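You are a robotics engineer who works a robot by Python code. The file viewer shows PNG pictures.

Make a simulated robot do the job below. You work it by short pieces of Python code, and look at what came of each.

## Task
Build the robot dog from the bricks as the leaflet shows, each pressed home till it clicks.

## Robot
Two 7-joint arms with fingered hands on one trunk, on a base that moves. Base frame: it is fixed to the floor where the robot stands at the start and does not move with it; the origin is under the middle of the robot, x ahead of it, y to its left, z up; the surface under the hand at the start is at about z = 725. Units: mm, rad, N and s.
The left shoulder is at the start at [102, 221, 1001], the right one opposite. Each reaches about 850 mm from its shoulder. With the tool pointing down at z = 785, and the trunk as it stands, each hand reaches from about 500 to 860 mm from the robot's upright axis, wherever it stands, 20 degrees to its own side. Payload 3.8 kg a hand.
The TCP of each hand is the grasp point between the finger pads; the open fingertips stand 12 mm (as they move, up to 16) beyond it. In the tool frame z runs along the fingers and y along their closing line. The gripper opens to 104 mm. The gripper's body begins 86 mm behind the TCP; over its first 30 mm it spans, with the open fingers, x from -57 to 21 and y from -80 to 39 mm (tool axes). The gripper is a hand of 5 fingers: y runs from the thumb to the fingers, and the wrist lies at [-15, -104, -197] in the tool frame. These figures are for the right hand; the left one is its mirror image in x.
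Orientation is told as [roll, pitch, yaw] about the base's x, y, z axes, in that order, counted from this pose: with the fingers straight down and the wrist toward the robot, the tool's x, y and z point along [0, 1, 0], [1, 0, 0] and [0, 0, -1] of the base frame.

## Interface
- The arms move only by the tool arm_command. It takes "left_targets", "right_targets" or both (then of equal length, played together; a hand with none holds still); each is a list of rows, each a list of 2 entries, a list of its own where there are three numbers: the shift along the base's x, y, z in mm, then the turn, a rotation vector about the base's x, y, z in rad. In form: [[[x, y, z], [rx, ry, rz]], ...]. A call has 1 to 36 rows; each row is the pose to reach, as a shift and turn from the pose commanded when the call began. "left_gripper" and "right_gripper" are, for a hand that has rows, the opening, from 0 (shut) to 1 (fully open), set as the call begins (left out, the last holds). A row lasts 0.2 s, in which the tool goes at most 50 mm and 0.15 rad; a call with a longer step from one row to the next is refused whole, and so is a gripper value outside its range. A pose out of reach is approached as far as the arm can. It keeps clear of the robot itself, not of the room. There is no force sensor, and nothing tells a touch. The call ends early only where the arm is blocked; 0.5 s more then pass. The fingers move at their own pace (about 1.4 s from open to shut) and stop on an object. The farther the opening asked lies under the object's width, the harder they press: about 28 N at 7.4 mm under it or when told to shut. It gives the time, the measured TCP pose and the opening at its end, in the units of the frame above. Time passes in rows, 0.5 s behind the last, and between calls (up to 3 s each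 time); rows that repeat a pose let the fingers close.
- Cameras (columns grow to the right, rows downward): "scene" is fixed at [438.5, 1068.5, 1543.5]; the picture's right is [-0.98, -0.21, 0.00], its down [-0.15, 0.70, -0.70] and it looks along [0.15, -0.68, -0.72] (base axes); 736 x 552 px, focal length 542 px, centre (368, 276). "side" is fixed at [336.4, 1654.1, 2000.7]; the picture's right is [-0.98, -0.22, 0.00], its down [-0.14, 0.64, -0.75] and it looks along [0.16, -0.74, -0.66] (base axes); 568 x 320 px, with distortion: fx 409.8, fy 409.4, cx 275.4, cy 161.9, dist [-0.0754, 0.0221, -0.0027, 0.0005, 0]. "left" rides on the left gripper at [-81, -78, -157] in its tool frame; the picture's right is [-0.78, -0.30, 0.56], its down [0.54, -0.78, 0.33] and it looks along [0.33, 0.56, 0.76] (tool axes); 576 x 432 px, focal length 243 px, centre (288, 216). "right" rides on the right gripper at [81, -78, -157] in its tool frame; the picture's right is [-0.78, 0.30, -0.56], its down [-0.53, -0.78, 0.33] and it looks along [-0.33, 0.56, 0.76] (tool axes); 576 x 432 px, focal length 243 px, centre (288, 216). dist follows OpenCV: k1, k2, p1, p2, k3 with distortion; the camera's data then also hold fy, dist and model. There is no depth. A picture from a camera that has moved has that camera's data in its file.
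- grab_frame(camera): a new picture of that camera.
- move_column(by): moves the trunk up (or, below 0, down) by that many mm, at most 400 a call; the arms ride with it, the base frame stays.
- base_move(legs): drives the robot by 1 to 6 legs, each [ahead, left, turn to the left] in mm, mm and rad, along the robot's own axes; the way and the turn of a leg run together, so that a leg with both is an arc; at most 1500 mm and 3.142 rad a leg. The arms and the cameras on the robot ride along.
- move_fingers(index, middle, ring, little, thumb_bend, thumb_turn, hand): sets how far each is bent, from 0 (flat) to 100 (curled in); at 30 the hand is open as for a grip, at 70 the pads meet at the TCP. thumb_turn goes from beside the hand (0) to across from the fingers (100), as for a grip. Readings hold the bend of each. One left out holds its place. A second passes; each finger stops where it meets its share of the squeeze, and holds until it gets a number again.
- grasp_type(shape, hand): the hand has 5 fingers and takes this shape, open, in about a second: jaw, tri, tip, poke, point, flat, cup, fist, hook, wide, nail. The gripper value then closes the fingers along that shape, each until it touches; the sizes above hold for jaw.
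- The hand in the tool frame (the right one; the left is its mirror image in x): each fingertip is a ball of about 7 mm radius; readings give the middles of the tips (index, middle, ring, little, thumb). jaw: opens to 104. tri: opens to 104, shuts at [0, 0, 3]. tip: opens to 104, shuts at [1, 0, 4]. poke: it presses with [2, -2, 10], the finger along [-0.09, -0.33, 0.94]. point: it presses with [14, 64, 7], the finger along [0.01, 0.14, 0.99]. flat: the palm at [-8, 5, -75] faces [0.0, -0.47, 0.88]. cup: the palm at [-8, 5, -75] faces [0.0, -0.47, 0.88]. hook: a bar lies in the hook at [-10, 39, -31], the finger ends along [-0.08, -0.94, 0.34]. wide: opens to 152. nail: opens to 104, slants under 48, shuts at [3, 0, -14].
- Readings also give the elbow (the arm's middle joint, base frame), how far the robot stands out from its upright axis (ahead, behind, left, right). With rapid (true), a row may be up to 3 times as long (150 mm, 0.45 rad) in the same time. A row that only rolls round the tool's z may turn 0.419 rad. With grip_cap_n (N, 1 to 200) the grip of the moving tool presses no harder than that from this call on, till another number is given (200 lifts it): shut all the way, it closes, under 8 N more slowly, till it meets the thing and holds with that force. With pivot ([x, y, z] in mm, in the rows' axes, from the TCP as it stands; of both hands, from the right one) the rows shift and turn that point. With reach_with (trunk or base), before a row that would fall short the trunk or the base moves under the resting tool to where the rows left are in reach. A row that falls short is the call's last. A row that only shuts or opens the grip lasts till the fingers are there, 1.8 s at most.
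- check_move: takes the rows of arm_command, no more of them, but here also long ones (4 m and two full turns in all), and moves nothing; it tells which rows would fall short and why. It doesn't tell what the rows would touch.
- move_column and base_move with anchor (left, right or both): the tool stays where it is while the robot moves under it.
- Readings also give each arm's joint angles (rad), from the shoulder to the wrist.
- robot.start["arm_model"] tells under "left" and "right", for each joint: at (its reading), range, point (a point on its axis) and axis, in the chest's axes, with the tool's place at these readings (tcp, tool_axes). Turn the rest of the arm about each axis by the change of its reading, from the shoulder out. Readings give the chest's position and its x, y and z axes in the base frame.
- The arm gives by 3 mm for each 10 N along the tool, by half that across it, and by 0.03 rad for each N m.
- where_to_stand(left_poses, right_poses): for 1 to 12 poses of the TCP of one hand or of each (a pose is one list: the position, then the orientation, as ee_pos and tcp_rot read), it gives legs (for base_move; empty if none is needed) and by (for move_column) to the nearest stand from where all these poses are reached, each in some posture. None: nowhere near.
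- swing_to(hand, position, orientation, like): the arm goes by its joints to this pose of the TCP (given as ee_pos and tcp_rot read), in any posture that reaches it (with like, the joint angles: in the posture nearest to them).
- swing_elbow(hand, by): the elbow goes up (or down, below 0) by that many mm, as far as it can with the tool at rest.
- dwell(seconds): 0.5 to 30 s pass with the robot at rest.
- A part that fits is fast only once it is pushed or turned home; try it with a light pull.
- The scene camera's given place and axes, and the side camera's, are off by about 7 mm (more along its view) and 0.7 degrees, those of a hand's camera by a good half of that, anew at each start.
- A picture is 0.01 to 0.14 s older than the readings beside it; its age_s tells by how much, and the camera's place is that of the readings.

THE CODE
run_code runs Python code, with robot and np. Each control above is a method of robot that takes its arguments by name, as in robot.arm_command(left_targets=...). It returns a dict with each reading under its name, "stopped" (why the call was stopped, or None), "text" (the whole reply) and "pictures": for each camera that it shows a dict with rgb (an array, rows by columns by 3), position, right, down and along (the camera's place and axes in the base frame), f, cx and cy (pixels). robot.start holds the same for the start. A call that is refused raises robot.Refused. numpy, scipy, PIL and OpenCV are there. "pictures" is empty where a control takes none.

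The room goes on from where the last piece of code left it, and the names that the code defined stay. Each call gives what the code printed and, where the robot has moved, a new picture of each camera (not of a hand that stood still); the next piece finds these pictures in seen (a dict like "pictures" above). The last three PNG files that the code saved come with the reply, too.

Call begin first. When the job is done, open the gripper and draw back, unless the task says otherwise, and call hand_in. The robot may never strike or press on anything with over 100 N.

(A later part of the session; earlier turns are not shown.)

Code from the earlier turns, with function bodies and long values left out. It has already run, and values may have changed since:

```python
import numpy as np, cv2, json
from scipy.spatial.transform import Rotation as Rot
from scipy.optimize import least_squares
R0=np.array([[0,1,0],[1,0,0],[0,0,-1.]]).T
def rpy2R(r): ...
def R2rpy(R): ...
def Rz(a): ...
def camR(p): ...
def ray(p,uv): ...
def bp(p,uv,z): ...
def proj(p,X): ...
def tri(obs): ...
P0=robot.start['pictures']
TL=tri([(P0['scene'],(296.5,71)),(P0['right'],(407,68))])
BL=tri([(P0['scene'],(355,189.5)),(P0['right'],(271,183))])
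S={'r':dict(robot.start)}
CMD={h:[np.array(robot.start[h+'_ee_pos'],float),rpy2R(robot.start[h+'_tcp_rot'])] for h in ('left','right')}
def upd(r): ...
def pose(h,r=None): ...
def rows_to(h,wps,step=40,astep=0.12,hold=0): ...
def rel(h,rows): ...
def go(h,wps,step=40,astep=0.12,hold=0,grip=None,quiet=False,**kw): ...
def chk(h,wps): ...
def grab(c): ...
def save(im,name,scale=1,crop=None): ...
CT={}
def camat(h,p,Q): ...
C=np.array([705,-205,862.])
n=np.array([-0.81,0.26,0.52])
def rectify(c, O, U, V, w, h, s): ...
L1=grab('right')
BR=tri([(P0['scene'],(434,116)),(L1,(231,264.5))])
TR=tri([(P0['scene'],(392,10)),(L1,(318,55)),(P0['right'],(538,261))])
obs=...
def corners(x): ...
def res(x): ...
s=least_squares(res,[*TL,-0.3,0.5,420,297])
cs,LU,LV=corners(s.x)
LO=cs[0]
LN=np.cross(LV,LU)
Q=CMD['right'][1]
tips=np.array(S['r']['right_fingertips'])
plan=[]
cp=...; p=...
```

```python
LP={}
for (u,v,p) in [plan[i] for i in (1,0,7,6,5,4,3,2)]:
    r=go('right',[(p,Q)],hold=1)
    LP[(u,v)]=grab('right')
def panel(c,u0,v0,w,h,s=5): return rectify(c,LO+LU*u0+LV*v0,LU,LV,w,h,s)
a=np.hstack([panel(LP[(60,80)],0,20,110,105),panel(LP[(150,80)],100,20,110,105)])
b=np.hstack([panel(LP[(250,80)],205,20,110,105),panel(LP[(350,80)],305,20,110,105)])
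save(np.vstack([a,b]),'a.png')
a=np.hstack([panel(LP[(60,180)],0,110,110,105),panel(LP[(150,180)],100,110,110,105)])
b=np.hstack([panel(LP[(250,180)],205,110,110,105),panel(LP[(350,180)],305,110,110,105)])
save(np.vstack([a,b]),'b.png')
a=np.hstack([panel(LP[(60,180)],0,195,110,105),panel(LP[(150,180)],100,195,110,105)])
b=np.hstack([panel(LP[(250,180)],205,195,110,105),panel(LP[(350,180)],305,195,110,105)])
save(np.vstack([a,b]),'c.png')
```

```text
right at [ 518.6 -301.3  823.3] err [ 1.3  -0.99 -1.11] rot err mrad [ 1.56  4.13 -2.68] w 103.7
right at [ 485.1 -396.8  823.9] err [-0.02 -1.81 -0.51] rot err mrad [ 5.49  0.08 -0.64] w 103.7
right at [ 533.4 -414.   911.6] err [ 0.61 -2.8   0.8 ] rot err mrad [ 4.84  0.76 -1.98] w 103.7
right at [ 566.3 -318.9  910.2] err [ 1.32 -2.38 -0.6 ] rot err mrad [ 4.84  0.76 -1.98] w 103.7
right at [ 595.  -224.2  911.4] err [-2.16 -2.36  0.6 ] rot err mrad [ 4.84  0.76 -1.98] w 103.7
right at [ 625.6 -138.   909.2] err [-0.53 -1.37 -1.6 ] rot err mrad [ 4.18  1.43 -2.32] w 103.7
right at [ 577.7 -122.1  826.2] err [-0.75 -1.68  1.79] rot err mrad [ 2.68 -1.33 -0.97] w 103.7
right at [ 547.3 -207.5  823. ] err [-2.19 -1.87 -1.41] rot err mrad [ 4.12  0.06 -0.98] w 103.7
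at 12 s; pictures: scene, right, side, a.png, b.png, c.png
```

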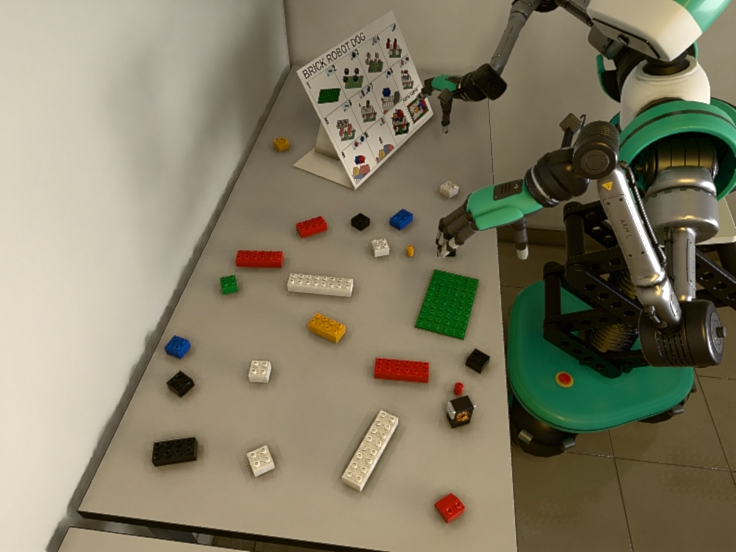

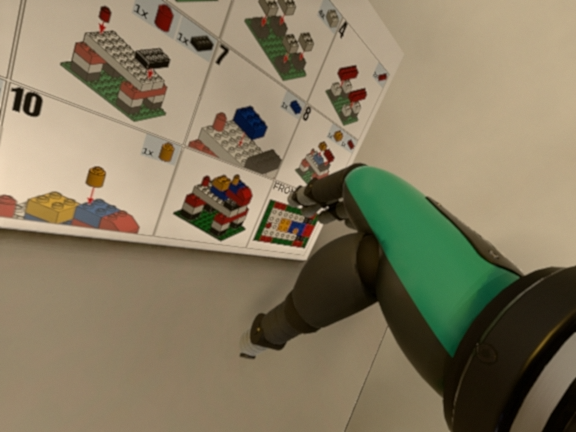

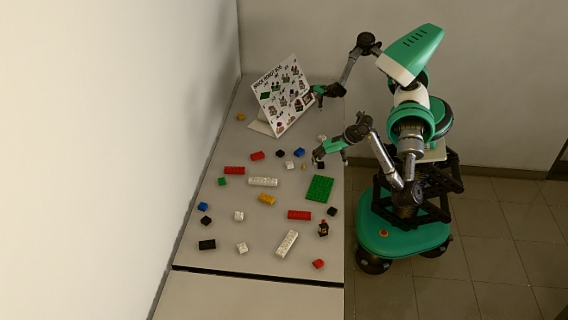

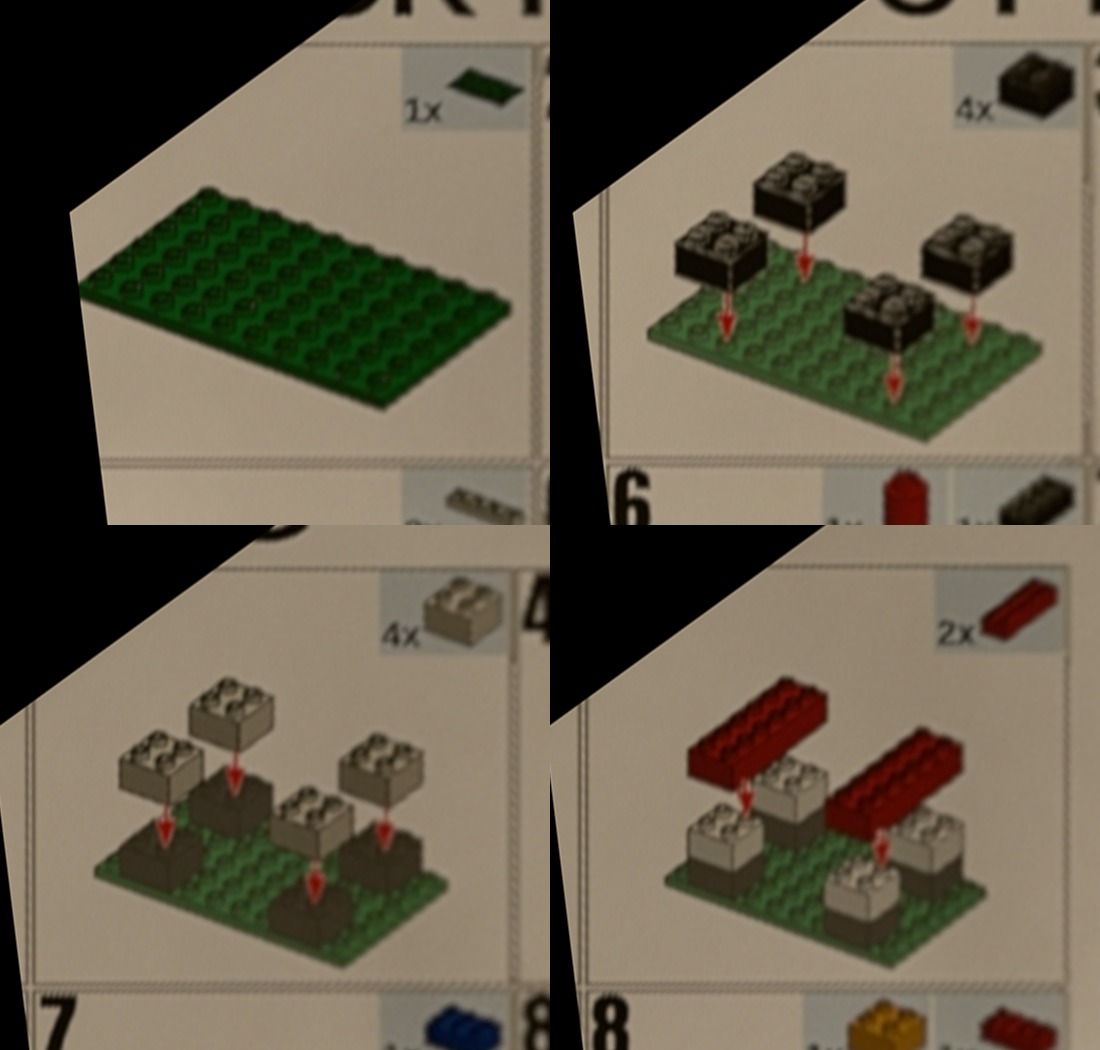

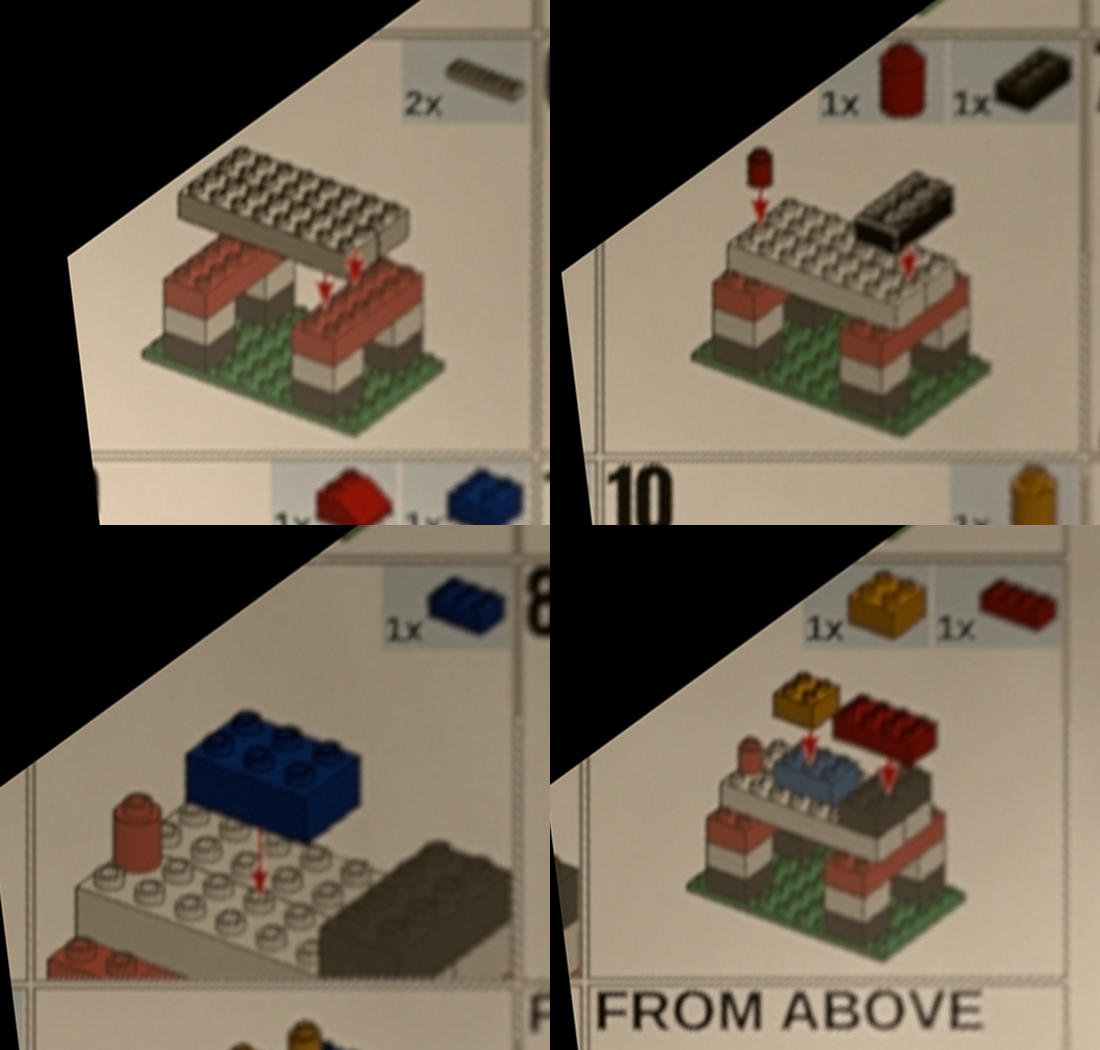

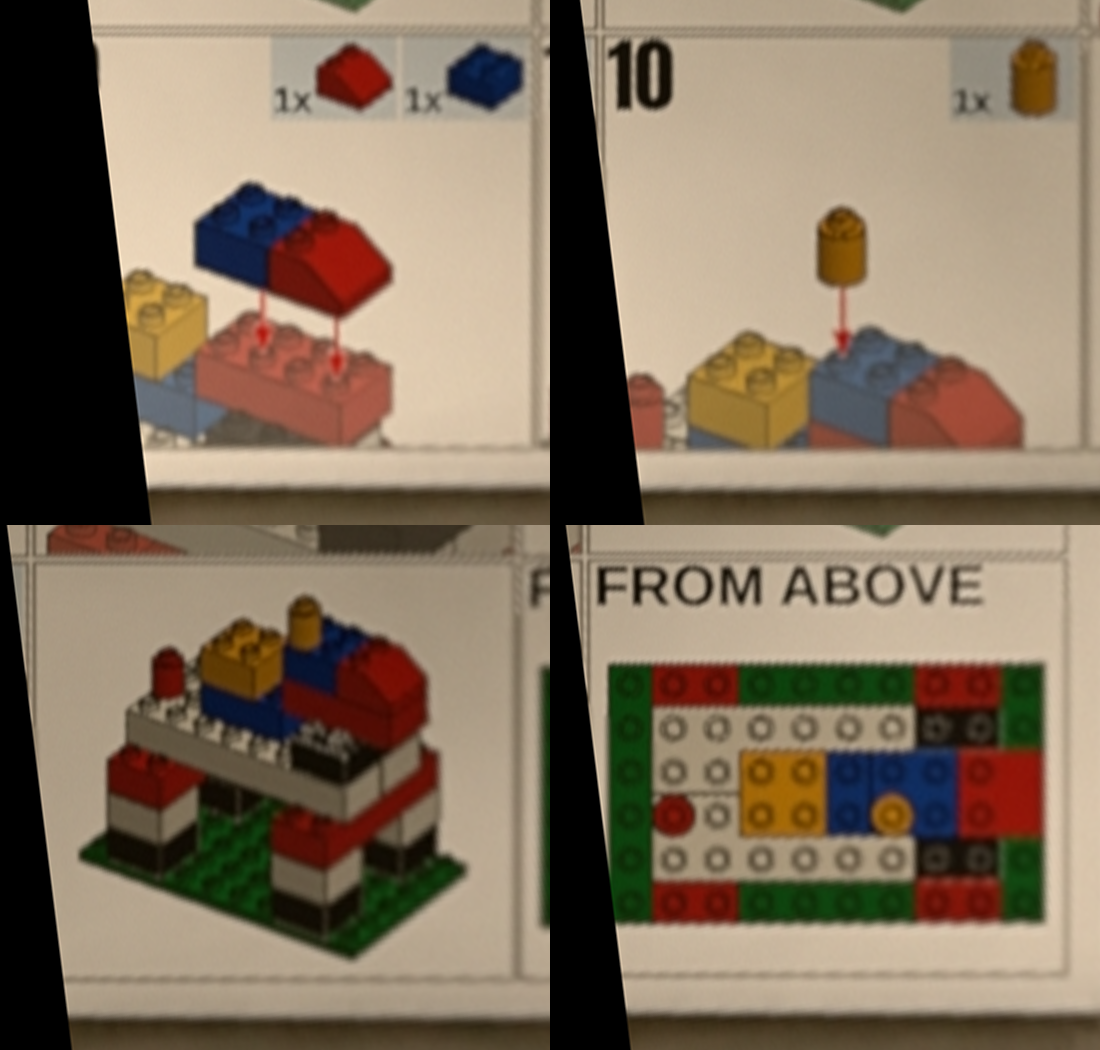

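```python
for (u,v,p) in plan:
    c=LP[(u,v)]; print(u,v,Q.T@(c['position']-p), Rot.from_matrix((Q.T@camR(c))@CT['right'][1].T).as_rotvec()*1000)
r=go('right',[([470,-200,900],None),([450,-50,930],R0)],hold=1)
for i in range(3):
    c=grab('right'); print(c['position'],c['along'],R0.T@(c['position']-CMD['right'][0]))
    r=upd(robot.dwell(seconds=0.5)); print(r['right_ee_pos'],r['right_tcp_rot'],r['left_ee_pos'],r['right_joint angles'],r['chest position'],r['robot x, y, heading'])
print(r['text'])
for sh in ('tri','tip','nail','poke','wide','tri'):
    r=upd(robot.grasp_type(shape=sh,hand='left')); print(sh,r['left_width'],r['left_bend'],r['left_fingertips'])
```

```text
350 180 [  79.77  -76.08 -155.08] [ 0.18  0.93 -0.69]
250 180 [  81.83  -77.48 -154.85] [ 2.69 -3.78  0.35]
150 180 [  79.5   -79.32 -154.88] [-0.25  3.86 -0.28]
60 180 [  80.31  -76.85 -156.43] [-1.37  1.65  3.4 ]
60 80 [  80.92  -76.33 -154.97] [-0.02 -0.21  3.02]
150 80 [  79.12  -76.82 -155.89] [0.54 0.59 2.51]
250 80 [  81.74  -75.4  -155.16] [0.03 1.57 1.21]
350 80 [  80.08  -75.56 -156.49] [0.37 2.45 1.67]
right at [448.4 -50.9 933. ] err [-1.6 -0.9  3. ] rot err mrad [-1.  3. -2.] w 103.7
[ 371.1   30.7 1086.9] [ 0.55 -0.33 -0.76] [  80.7  -78.9 -156.9]
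[448.5, -51.0, 933.0] [-0.001, 0.003, -0.004] [393.9, 447.2, 977.5] [2.503, 0.719, -1.735, 2.281, -1.703, 1.447, -1.569] [60.7, -0.5, 1025.6] [-1.8, -0.7, -0.004]
[ 371.2   30.5 1086.9] [ 0.55 -0.33 -0.76] [  80.5  -78.8 -156.9]
[448.5, -51.1, 933.0] [-0.001, 0.003, -0.004] [393.9, 447.2, 977.5] [2.503, 0.719, -1.735, 2.281, -1.703, 1.449, -1.567] [60.7, -0.5, 1025.6] [-1.8, -0.7, -0.004]
[ 371.3   30.5 1086.9] [ 0.55 -0.33 -0.76] [  80.5  -78.7 -156.9]
[448.6, -51.1, 933.0] [-0.001, 0.003, -0.004] [393.9, 447.2, 977.5] [2.503, 0.719, -1.735, 2.281, -1.703, 1.449, -1.567] [60.7, -0.5, 1025.6] [-1.8, -0.7, -0.004]
clock: 16.5
left_ee_pos: [393.9, 447.2, 977.5]
left_tcp_rot: [0.0, 0.0, 0.0]
left_width: 103.6
left_shape: jaw
left_bend: [30.0, 30.0, 30.0, 30.0, 30.0, 97.0]
left_fingertips: [[-6.3, 57.9, 2.6], [10.6, 58.9, 4.2], [28.1, 59.6, 0.1], [43.4, 57.6, -19.2], [-0.1, -59.3, 1.9]]
left_joint angles: [0.136, 1.134, 1.045, 2.15, 1.414, -1.871, 0.201]
left_elbow: [94.2, 496.0, 912.6]
right_ee_pos: [448.6, -51.1, 933.0]
right_tcp_rot: [-0.001, 0.003, -0.004]
right_width: 103.7
right_shape: jaw
right_bend: [30.0, 30.0, 30.0, 30.0, 30.0, 97.0]
right_fingertips: [[5.7, 57.7, 3.0], [-10.8, 59.5, 4.7], [-28.0, 58.7, 0.4], [-43.4, 57.7, -18.8], [0.1, -58.4, 2.6]]
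right_joint angles: [2.503, 0.719, -1.735, 2.281, -1.703, 1.449, -1.567]
right_elbow: [294.1, -390.1, 1148.4]
trunk travel left (down, up): [-109.0, 347.0]
robot x, y, heading: [-1.8, -0.7, -0.004]
stands out: [525.0, 316.0, 560.0, 444.0]
chest position: [60.7, -0.5, 1025.6]
chest axes: [[0.9514, 0.0, -0.3079], [0.0, 1.0, -0.0001], [0.3079, 0.0001, 0.9514]]
tri 101.9 [31.0, 30.0, 92.0, 92.0, 30.0, 97.0] [[-7.8, 58.1, 3.0], [9.1, 58.8, 4.2], [26.5, -8.5, -49.8], [36.0, -9.4, -54.9], [-0.1, -59.3, 1.9]]
tip 101.7 [31.0, 91.0, 95.0, 96.0, 30.0, 97.0] [[0.1, 57.0, 2.9], [8.6, -3.2, -44.3], [25.4, -6.9, -55.7], [35.7, -7.8, -61.3], [-0.1, -59.3, 1.9]]
nail 101.8 [31.0, 93.0, 95.0, 96.0, 30.0, 97.0] [[0.1, 57.0, 2.9], [8.4, -2.5, -46.9], [25.4, -6.9, -55.7], [35.8, -9.3, -60.6], [0.1, -59.8, 1.4]]
poke 0.0 [68.0, 92.0, 93.0, 93.0, 100.0, 94.0] [[-1.6, 5.2, 4.0], [9.0, -2.6, -46.3], [25.4, -7.2, -51.7], [37.9, -8.5, -56.8], [-11.9, -1.1, -36.3]]
wide 147.0 [15.0, 17.0, 16.0, 16.0, 0.0, 100.0] [[-4.9, 80.8, -12.6], [10.9, 81.3, -11.9], [28.2, 78.7, -13.9], [45.5, 67.8, -27.9], [-1.1, -80.9, -12.0]]
tri 98.4 [29.0, 29.0, 93.0, 92.0, 34.0, 97.0] [[-7.7, 58.5, 2.6], [8.1, 62.1, 3.1], [25.1, -6.9, -52.7], [36.6, -9.7, -56.7], [0.5, -59.7, 0.4]]
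at 23 s; pictures: scene, right, left, side
```

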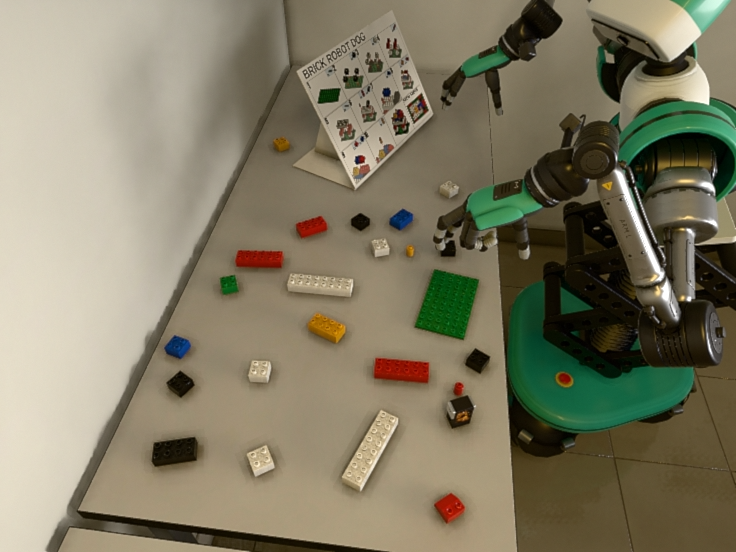

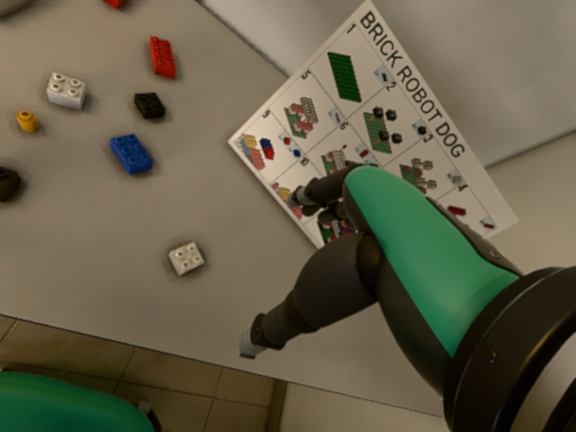

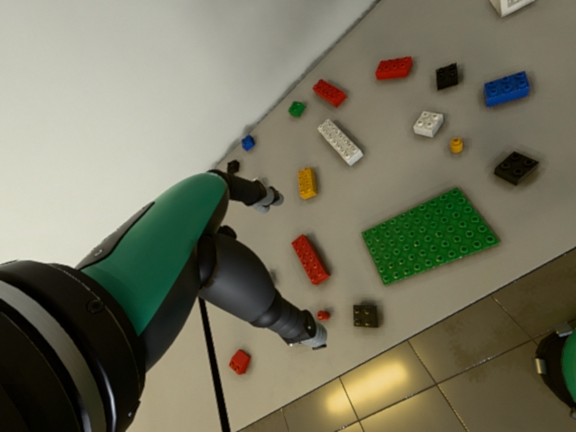

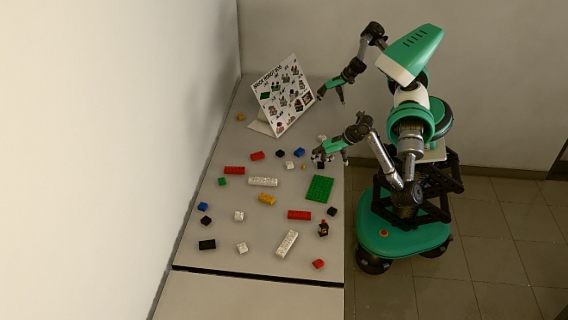

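```python
import os; print(os.cpu_count())
PC=np.array([435,326,730.])
r=go('left',[([440,400,850],R0)],hold=2)
c=grab('left'); save(c,'a.png',3,(250,60,576,360))
print(chk('left',[([440,400,800],Rz(-0.7)@R0),([440,330,760],Rz(-1.47)@R0),([440,270,745],Rz(-1.47)@R0),([400,370,745],Rz(-1.47)@R0),([435,330,860],Rz(0.1)@R0),([435,330,790],Rz(0.1)@R0)]))
```

```text
2
left at [439.8 399.9 851.1] err [-0.2 -0.1  1.1] rot err mrad [0. 2. 0.] w 94.8
every row is in reach
left fingertips at the last pose, as now bent (base frame): [[493.0, 328.0, 788.0], [493.0, 345.0, 787.0], [425.0, 354.0, 846.0], [422.0, 365.0, 852.0], [376.0, 324.0, 790.0]]
at 25 s; pictures: scene, left, side, a.png
```

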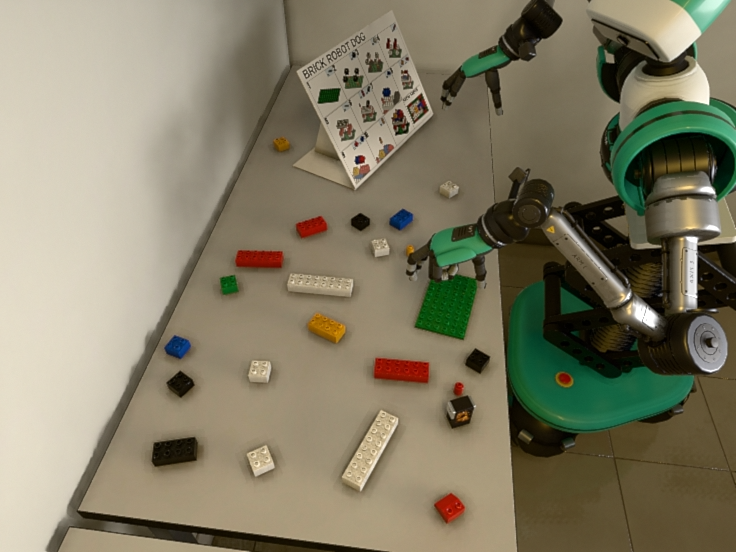

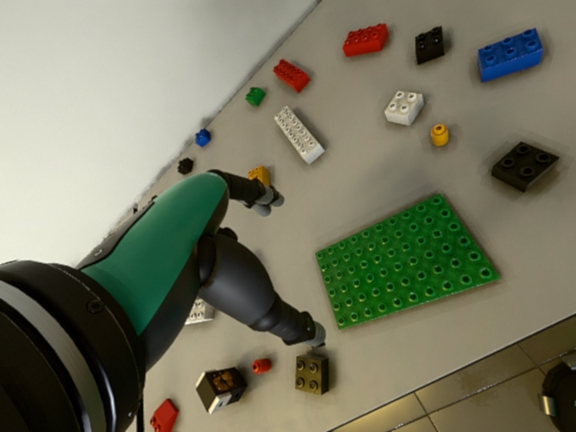

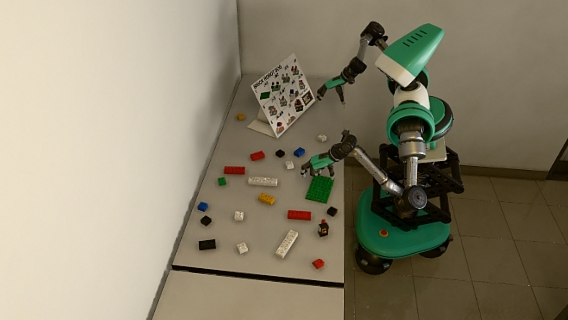

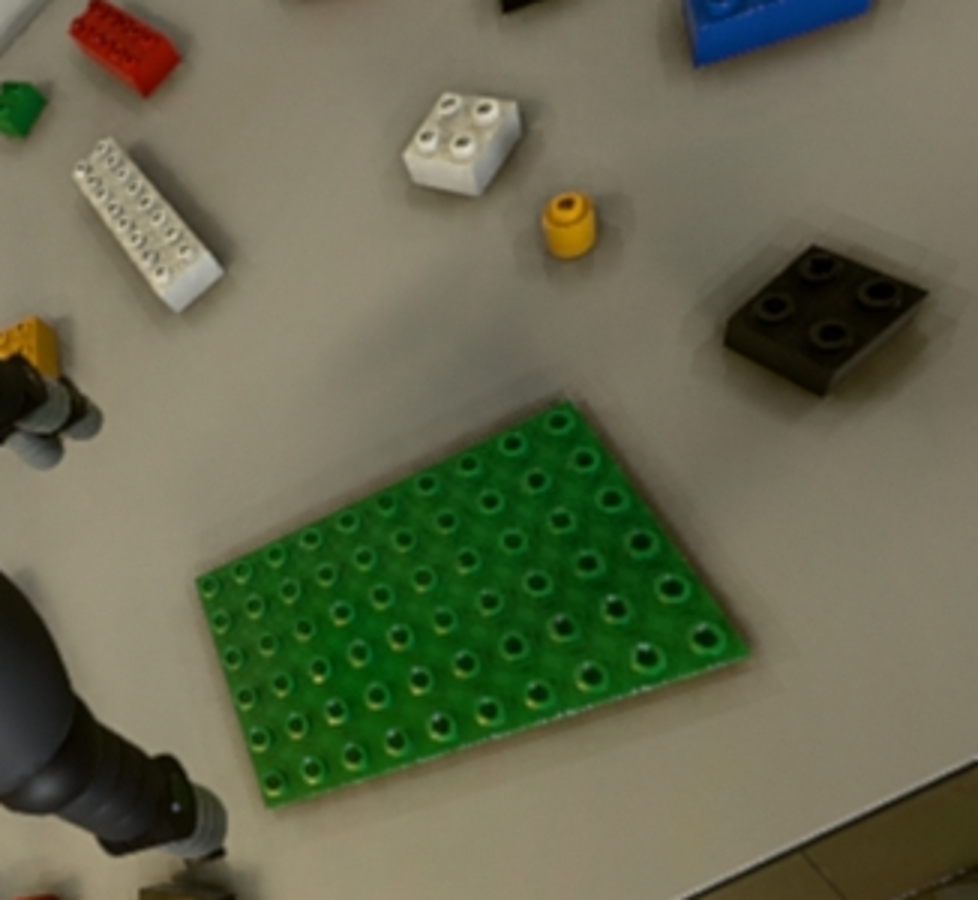

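```python
def shot(h):
    c=grab(h); c['cmd']=(CMD[h][0].copy(),CMD[h][1].copy()); c['meas']=pose(h); c['hand']=h; return c
CAL={'left':[],'right':[]}
lst=[(0.1,(0,0),(30,100,70)),(0.1,(0,0),(-30,90,75)),(0.1,(0.25,0),(0,90,90)),(0.1,(0,0.25),(-30,100,90)),(-0.7,(0,0),(10,100,70)),(-0.7,(0,-0.25),(40,100,100)),(-1.47,(0,0),(10,85,70)),(-1.47,(0,0),(-30,75,130)),(-1.47,(-0.25,0),(10,60,80)),(-1.47,(0,0),(40,70,60))]
for yaw,(ro,pi),d in lst:
    Q=rpy2R([ro,pi,yaw]); p=PC+Rz(yaw)@np.array(d,float)
    r=go('left',[(p,Q)],hold=3,grip=0.5); CAL['left'].append(shot('left'))
save(np.vstack([np.hstack([cv2.resize(c['rgb'],(288,216)) for c in CAL['left'][i:i+5]]) for i in (0,5)]),'a.png')
print(r['left_fingertips'],r['left_joint angles'])
```

```text
left at [455.2 430.8 801. ] err [0.33 2.3  1.  ] rot err mrad [-2.19  1.8  -5.  ] w 49.1
left at [396.1 412.  802.9] err [-0.06 -0.56 -2.1 ] rot err mrad [-0.19  1.99 -5.  ] w 51.3
left at [425.4 415.5 819.9] err [-0.61 -0.05 -0.1 ] rot err mrad [-3.57 -4.39  3.99] w 51.3
left at [394.4 422.9 820.6] err [-0.77  0.39  0.6 ] rot err mrad [-1.53 -4.17 -1.51] w 51.3
left at [507.3 395.9 799.9] err [ 0.23 -0.14 -0.1 ] rot err mrad [1.16 2.94 4.  ] w 51.3
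left at [530.9 377.9 829.9] err [ 0.88  1.18 -0.1 ] rot err mrad [-0. -0.  0.] w 51.3
left at [520.3 326.3 799.6] err [-0.27  1.7  -0.4 ] rot err mrad [3.57 4.39 2.01] w 51.3
left at [506.6 364.4 861.1] err [-0.    1.01  1.1 ] rot err mrad [1.79 2.19 1.  ] w 51.3
left at [496.6 321.2 810.1] err [ 0.9  -0.89  0.1 ] rot err mrad [-1.2   1.89 -0.  ] w 51.3
left at [509.2 294.6 791.9] err [0.53 1.35 1.9 ] rot err mrad [-0.8  -2.09 -2.  ] w 51.3
[[-7.2, 31.7, 5.1], [9.3, 33.3, 4.1], [25.0, -7.4, -54.4], [37.8, -9.5, -62.2], [0.3, -33.3, 2.7]] [0.892, 1.058, -0.367, 1.705, 1.751, -1.581, -1.065]
at 41 s; pictures: scene, left, side, a.png
```

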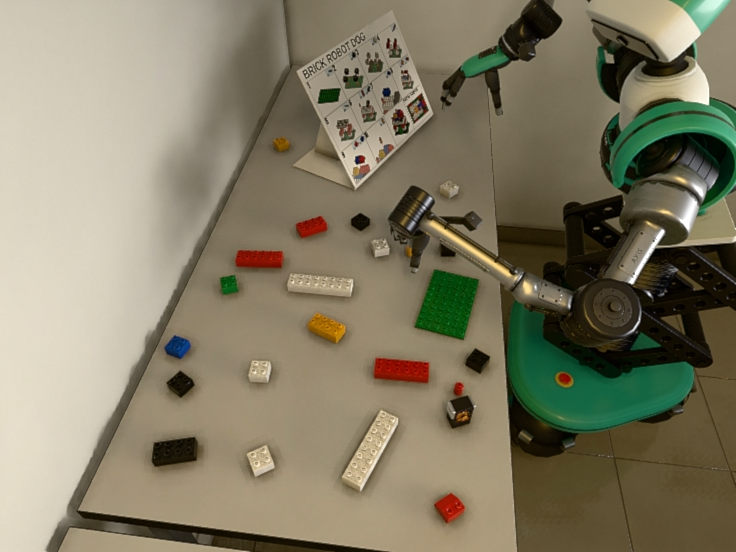

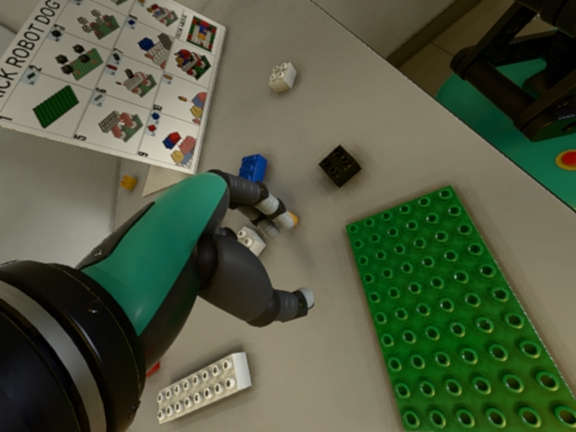

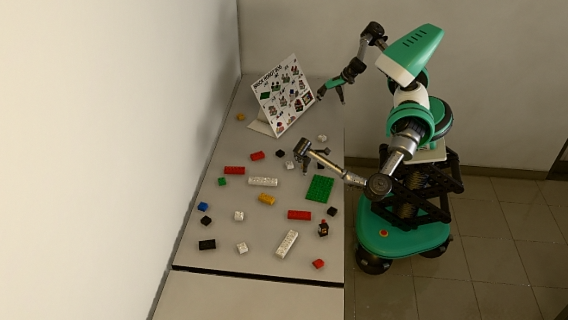

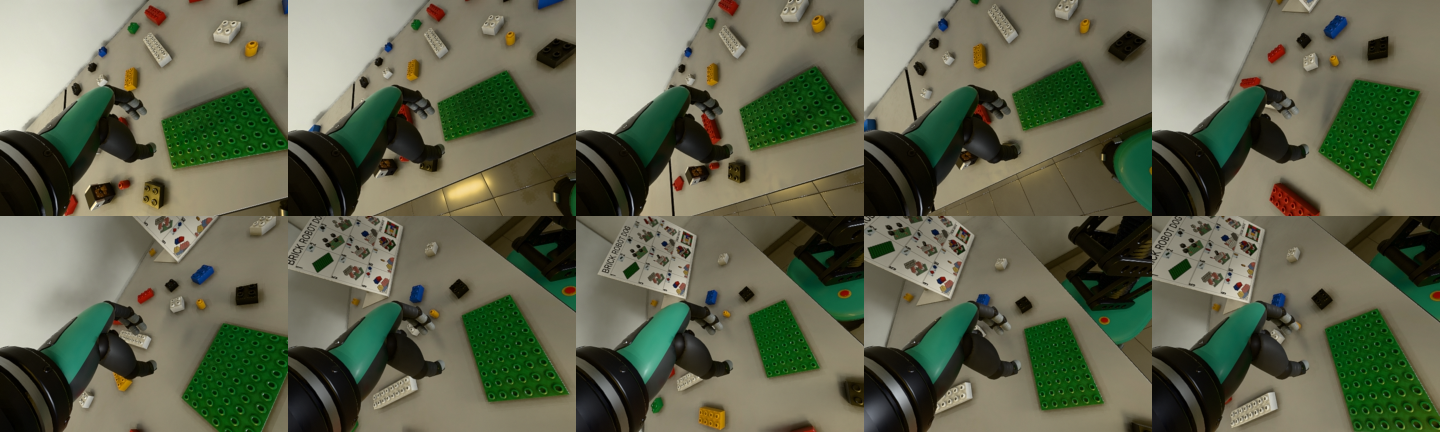

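```python
r=go('left',[([480,420,880],Rz(-0.7)@R0),([430,560,900],R0)])
r=upd(robot.grasp_type(shape='tri',hand='right'))
lstR=[(0.3,(0,0),(0,-110,90)),(0.8,(0,0),(10,-100,70)),(0.8,(0.2,0),(-30,-70,100)),(0.8,(0,-0.25),(30,-100,90)),(1.2,(0,0),(0,-80,70)),(1.6,(0,0),(-10,-70,70)),(1.6,(0.25,0),(-20,-50,80)),(1.2,(0,0.2),(-30,-80,120))]
WR=[(PC+Rz(yaw)@np.array(d,float),rpy2R([ro,pi,yaw])) for yaw,(ro,pi),d in lstR]
print(chk('right',WR))
```

```text
left at [430.2 561.4 901.9] err [0.2 1.4 1.9] rot err mrad [-4. -2. -2.] w 51.3
right hand would fall short: row 6, 7, 8 (row 6: joint 7 at its end (1 is at the shoulder); short by 22.0 mm and 0.384 rad; another posture of the arm reaches the last pose; with reach_with the robot looks for a place from which the rows are in reach)
right fingertips at the last pose, as now bent (base frame): [[512.0, 324.0, 836.0], [528.0, 318.0, 834.0], [523.0, 262.0, 901.0], [533.0, 258.0, 907.0], [477.0, 214.0, 860.0]]
at 45 s; pictures: scene, left, side
```

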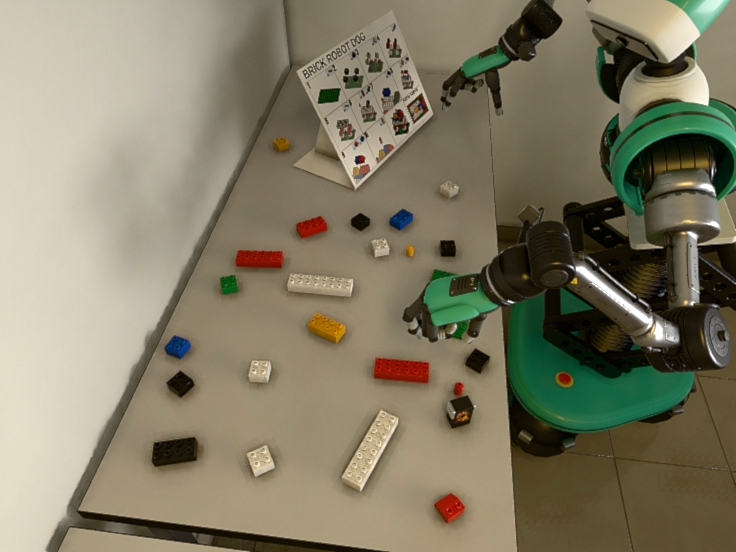

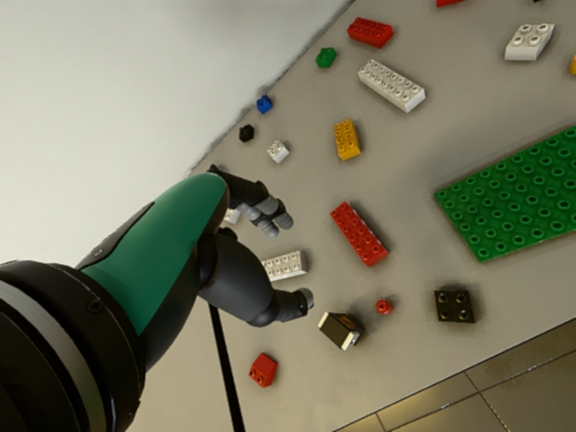

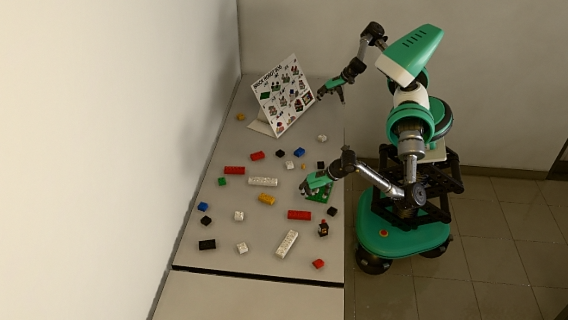

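```python
lstR=[(0.1,(0,0),(0,-130,130)),(0.3,(0,0),(0,-110,85)),(0.5,(0,0.2),(-20,-100,90)),(0.8,(0,0),(10,-100,70)),(0.8,(0.2,0),(-30,-70,100)),(0.8,(0,-0.25),(30,-100,90)),(1.1,(0,0),(0,-80,70)),(0.6,(-0.2,0),(0,-110,110))]
WR=[(PC+Rz(yaw)@np.array(d,float),rpy2R([ro,pi,yaw])) for yaw,(ro,pi),d in lstR]
t=chk('right',WR); print(t[:300])
if t.startswith('every'):
    for w in WR:
        r=go('right',[w],hold=3,grip=0.5); CAL['right'].append(shot('right'))
    save(np.vstack([np.hstack([cv2.resize(c['rgb'],(288,216)) for c in CAL['right'][i:i+4]]) for i in (0,4)]),'a.png')
    print(r['right_joint angles'],r['right_elbow'])
```

```text
every row is in reach
right fingertips at the last pose, as now bent (base frame): [[541.0, 273.0, 836.0], [551.0, 260.0, 838.0], [499.0, 218.0, 894.0], [503.0, 210.0, 902.0], [448.0, 201.0, 838.0]]
right at [450.3 194.8 860.2] err [ 2.32 -1.85  0.2 ] rot err mrad [-3.28  2.69  0.  ] w 51.1
right at [467.6 219.5 815.9] err [ 0.09 -1.41  0.9 ] rot err mrad [-3.39  4.18  1.  ] w 51.4
right at [464.5 227.5 820.5] err [-0.89 -1.15  0.5 ] rot err mrad [ 0.86  0.47 -1.2 ] w 51.4
right at [513.5 262.1 800.4] err [-0.2 -1.4  0.4] rot err mrad [ 3.51  2.17 -1.  ] w 51.4
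right at [463.5 256.1 831.2] err [-0.81  0.39  1.2 ] rot err mrad [ 2.1   2.15 -5.  ] w 51.4
right at [525.8 275.9 819.2] err [-1.84 -1.95 -0.8 ] rot err mrad [-4.94  2.09  1.51] w 51.4
right at [505.7 288.7 800.1] err [-0.6  -1.01  0.1 ] rot err mrad [ 1.36  2.67 -1.  ] w 51.4
right at [496.1 235.2 841.9] err [-1.01 -0.01  1.9 ] rot err mrad [ 0.3  -2.22 -2.  ] w 51.4
[2.021, -0.206, -1.611, 1.4, -2.086, 1.344, -2.115] [374.5, -134.4, 1048.9]
at 57 s; pictures: scene, right, side, a.png
```

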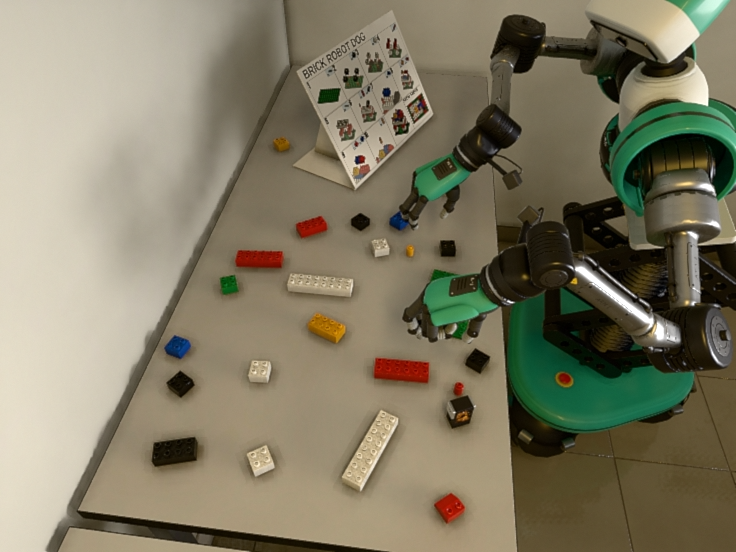

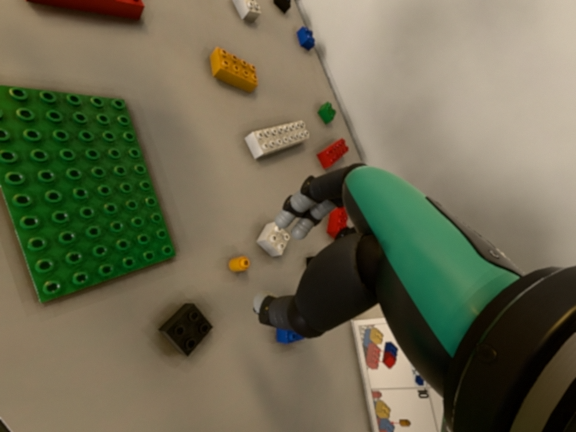

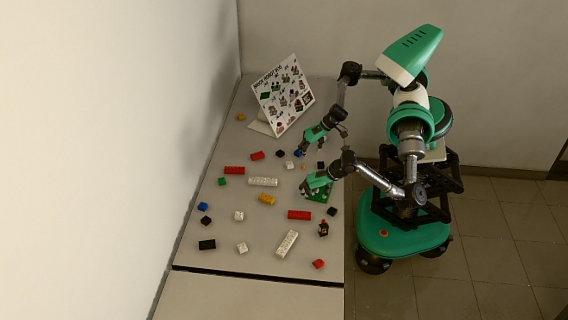

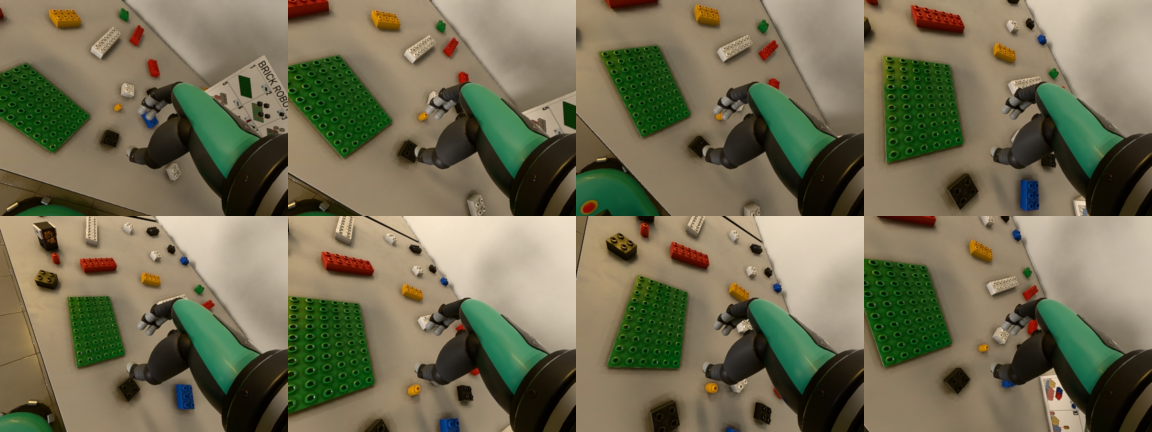

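```python
def camcmd(c):
    d=camat(c['hand'],*c['cmd']); d['rgb']=c['rgb']; return d
yaw=-0.1
EU=Rz(yaw)@np.array([0,1,0.]); EV=Rz(yaw)@np.array([1,0,0.])
ims=[rectify(c,np.array([435,326,735.])-EU*100-EV*65,EU,EV,200,130,3) for c in [CAL['left'][0],CAL['left'][6],CAL['right'][3],CAL['right'][6]]]
save(np.vstack([np.hstack(ims[:2]),np.hstack(ims[2:])]),'a.png')
save(CAL['left'][9],'b.png',5,(400,280,576,432))
```

```text
at 57 s; pictures: a.png, b.png
```

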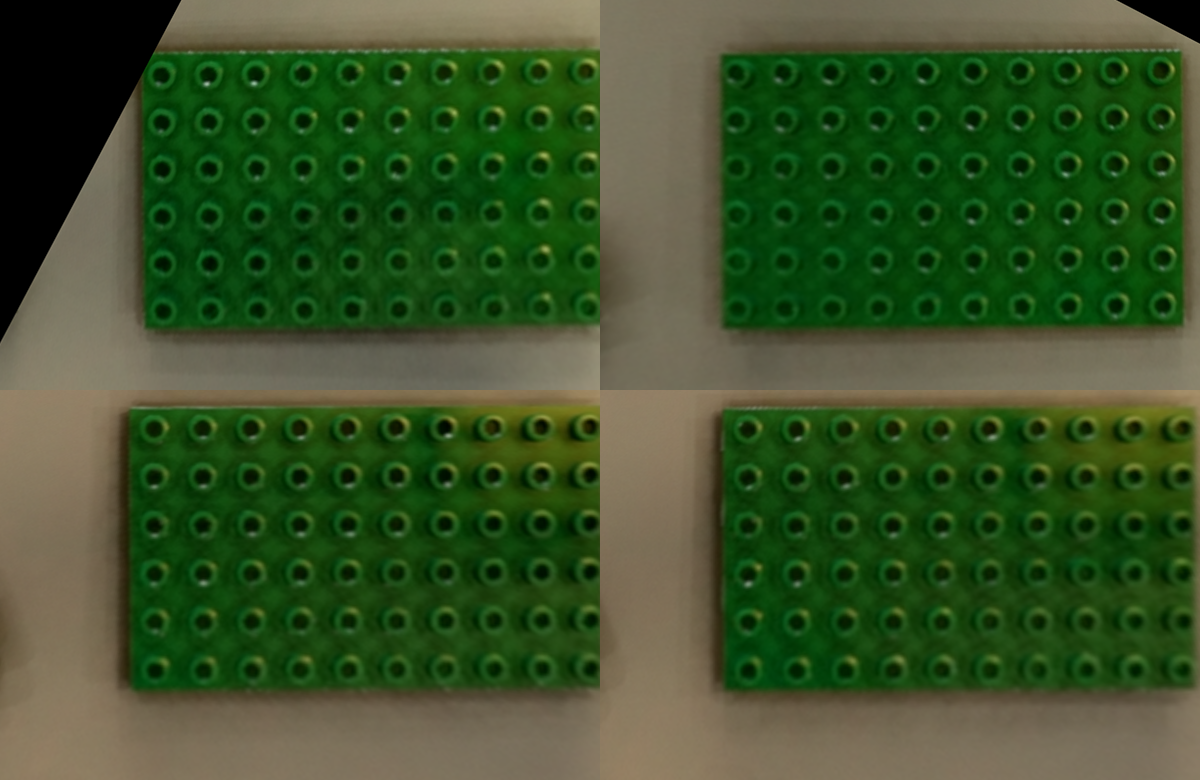

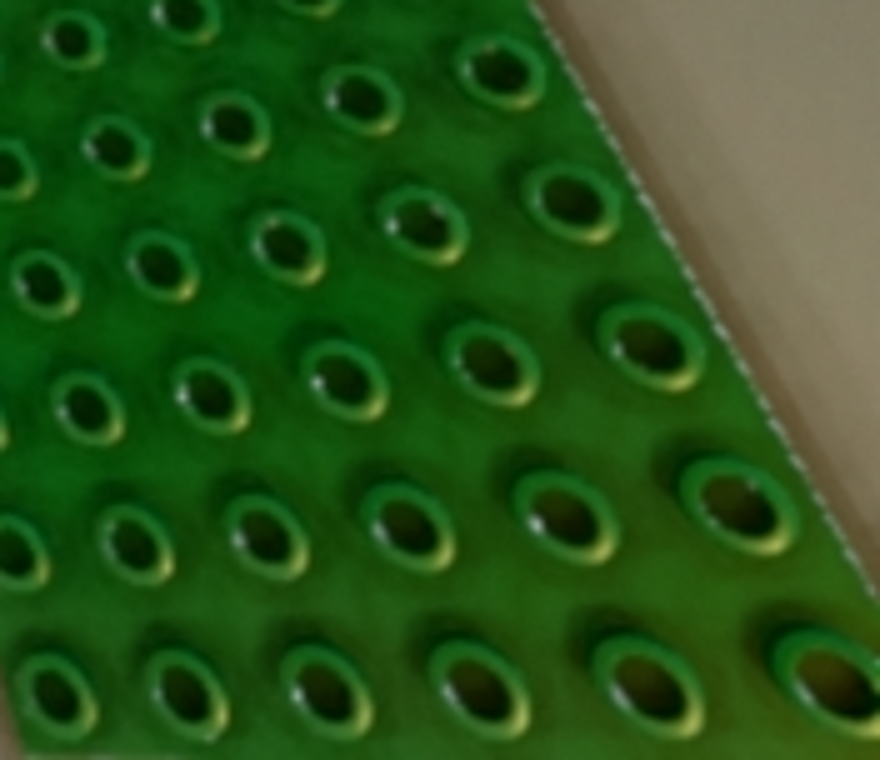

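```python
from scipy import ndimage as ndi
def ringmap(im,s):
    g=im[...,1].astype(np.float32)
    g=np.log(g+15)
    bg=cv2.GaussianBlur(g,(0,0),4*s); g=np.clip(g-bg,-0.6,0.3)
    rr=np.hypot(*np.meshgrid(np.arange(-6*s,6*s+1),np.arange(-6*s,6*s+1)))/s
    d=(rr<2.6).astype(np.float32); g2=((rr>3.1)&(rr<4.6)).astype(np.float32)
    return cv2.filter2D(g,-1,g2/g2.sum()-d/d.sum())
def peak(m,x,y,w):
    x0,y0=int(round(x)),int(round(y))
    if x0-w<1 or y0-w<1 or x0+w>=m.shape[1]-1 or y0+w>=m.shape[0]-1: return None
    sub=m[y0-w:y0+w+1,x0-w:x0+w+1]; j,i=np.unravel_index(sub.argmax(),sub.shape); j+=y0-w;i+=x0-w
    dx=0.5*(m[j,i-1]-m[j,i+1])/(m[j,i-1]-2*m[j,i]+m[j,i+1]-1e-9); dy=0.5*(m[j-1,i]-m[j+1,i])/(m[j-1,i]-2*m[j,i]+m[j+1,i]-1e-9)
    return i+np.clip(dx,-1,1),j+np.clip(dy,-1,1),m[j,i]
GRID=np.array([(i-4.5,j-2.5) for i in range(10) for j in range(6)])
def detect_plate(c,cen,yaw,pitch=16,w=6,s=4):
    EU=Rz(yaw)@np.array([0,1,0.]); EV=Rz(yaw)@np.array([1,0,0.]); O=cen-EU*100-EV*65
    m=cv2.GaussianBlur(ringmap(rectify(c,O,EU,EV,200,130,s),s),(0,0),1.5)
    out=[]
    for k,(a,b) in enumerate(GRID):
        q=peak(m,(100+a*pitch)*s,(65+b*pitch)*s,int(w*s))
        if q is None or q[2]<0.12: continue
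        uv=proj(c,O+EU*q[0]/s+EV*q[1]/s)
        if 10<uv[0]<566 and 10<uv[1]<422: out.append((k,*uv))
    return np.array(out)
views=CAL['left']+CAL['right']
for c in views:
    cen=np.array([435,326,735.])+EU*(24 if c['hand']=='left' else 24)+EV*(-1.5 if c['hand']=='left' else -5)
    c['det']=detect_plate(c,cen,-0.1)
def platepts(x,pitch):
    EU=Rz(x[3])@np.array([0,1,0.]); EV=Rz(x[3])@np.array([1,0,0.])
    return x[:3]+pitch*(GRID[:,:1]*EU+GRID[:,1:]*EV)
NOM={}
for h,sg in (('left',-1),('right',1)):
    M=np.mean([c['cmd'][1].T@camR(c) for c in CAL[h]],0); u,_,vt=np.linalg.svd(M)
    NOM[h]=(np.array([81.*sg,-78,-157]),u@vt); print(np.mean([c['cmd'][1].T@(c['position']-c['cmd'][0]) for c in CAL[h]],0))
def mkcam(p,Q,t,M,f=243.4):
    W=Q@M; return dict(position=p+Q@t,right=W[:,0],down=W[:,1],along=W[:,2],f=f,cx=288.,cy=216.)
def RV(v): return Rot.from_rotvec(v).as_matrix()
def bares(x,pr=False):
    X=platepts(x[:4],x[4]); out=[]
    for i,c in enumerate(views):
        k=5 if c['hand']=='left' else 11; t,M=NOM[c['hand']]; e=x[17+6*i:23+6*i]
        cam=mkcam(c['cmd'][0]+e[:3],RV(e[3:]/1000)@c['cmd'][1],t+x[k:k+3],RV(x[k+3:k+6]/1000)@M)
        d=c['det']; rr=proj(cam,X[d[:,0].astype(int)])-d[:,1:]
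        if pr: print(c['hand'],len(d),'rms %.2f'%np.sqrt((rr**2).mean()),e,c['meas'][0]-c['cmd'][0])
        out+=[rr.ravel()/0.5,e[:3]/0.7,e[3:]/2.5]
    out+=[x[5:8]/4,x[8:11]/7,x[11:14]/4,x[14:17]/7]
    return np.concatenate(out)
x0=np.r_[437,350,735,-0.1,16,np.zeros(12+6*len(views))]
s=least_squares(bares,x0,loss='soft_l1',x_scale='jac'); print(s.x[:17],s.x[3],s.x[4]); _=bares(s.x,True)
```

```text
[ -80.08  -78.24 -156.98]
[  80.87  -77.52 -156.16]
[433.28 349.23 741.1   -0.1   15.77   1.13  -0.57  -5.69   9.82  -4.13   5.84  -5.39   9.2   -1.4   12.15   0.82  -2.49] -0.09677023409334172 15.769557479001154
left 60 rms 0.08 [-0.    0.16  1.8   0.26  0.66 -3.02] [0.33 2.3  1.  ]
left 60 rms 0.10 [ 1.1   0.45  0.29  1.01  0.25 -2.64] [-0.06 -0.56 -2.1 ]
left 60 rms 0.08 [ 0.03  0.06  0.27 -0.48 -0.85  4.12] [-0.61 -0.05 -0.1 ]
left 60 rms 0.10 [ 0.19 -0.76  2.58 -1.59 -0.57 -0.85] [-0.77  0.39  0.6 ]
left 60 rms 0.08 [-1.35  2.31  0.36  0.65  0.78  2.26] [ 0.23 -0.14 -0.1 ]
left 55 rms 0.08 [-0.15  1.52 -0.32  0.94 -0.61  2.84] [ 0.88  1.18 -0.1 ]
left 55 rms 5.40 [-0.22 -0.35 -9.92 -7.08  0.83 -5.08] [-0.27  1.7  -0.4 ]
left 59 rms 1.42 [ 0.19  2.39 -0.44  5.04 -0.4   5.72] [-0.    1.01  1.1 ]
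left 54 rms 4.64 [ -0.37  -1.   -12.18 -17.38   2.16  -4.23] [ 0.9  -0.89  0.1 ]
left 53 rms 0.33 [-0.31 -9.93 -0.04  1.67 -0.47  1.6 ] [0.53 1.35 1.9 ]
right 52 rms 0.10 [ 1.86 -0.32 -1.5  -2.   -2.56 -0.4 ] [ 2.32 -1.85  0.2 ]
right 56 rms 0.08 [ 0.12  0.42 -1.01 -0.09 -1.14 -0.4 ] [ 0.09 -1.41  0.9 ]
right 60 rms 0.13 [-0.07 -0.59  0.28  0.69 -0.85 -0.63] [-0.89 -1.15  0.5 ]
right 60 rms 1.62 [ 0.61 -1.49  1.21  1.06 10.1   0.75] [-0.2 -1.4  0.4]
right 60 rms 0.13 [ 0.12  0.49  0.91  1.36 -0.03 -7.55] [-0.81  0.39  1.2 ]
right 59 rms 2.18 [-0.14 -0.02 -0.09 -6.3   0.53  0.07] [-1.84 -1.95 -0.8 ]
right 60 rms 0.14 [ 0.13 -0.77  0.46 -0.06  0.45 -0.38] [-0.6  -1.01  0.1 ]
right 50 rms 4.09 [-2.11  3.85 -1.01 -3.7  31.55 43.73] [-1.01 -0.01  1.9 ]
at 57 s; pictures: none, as the robot has not moved
```

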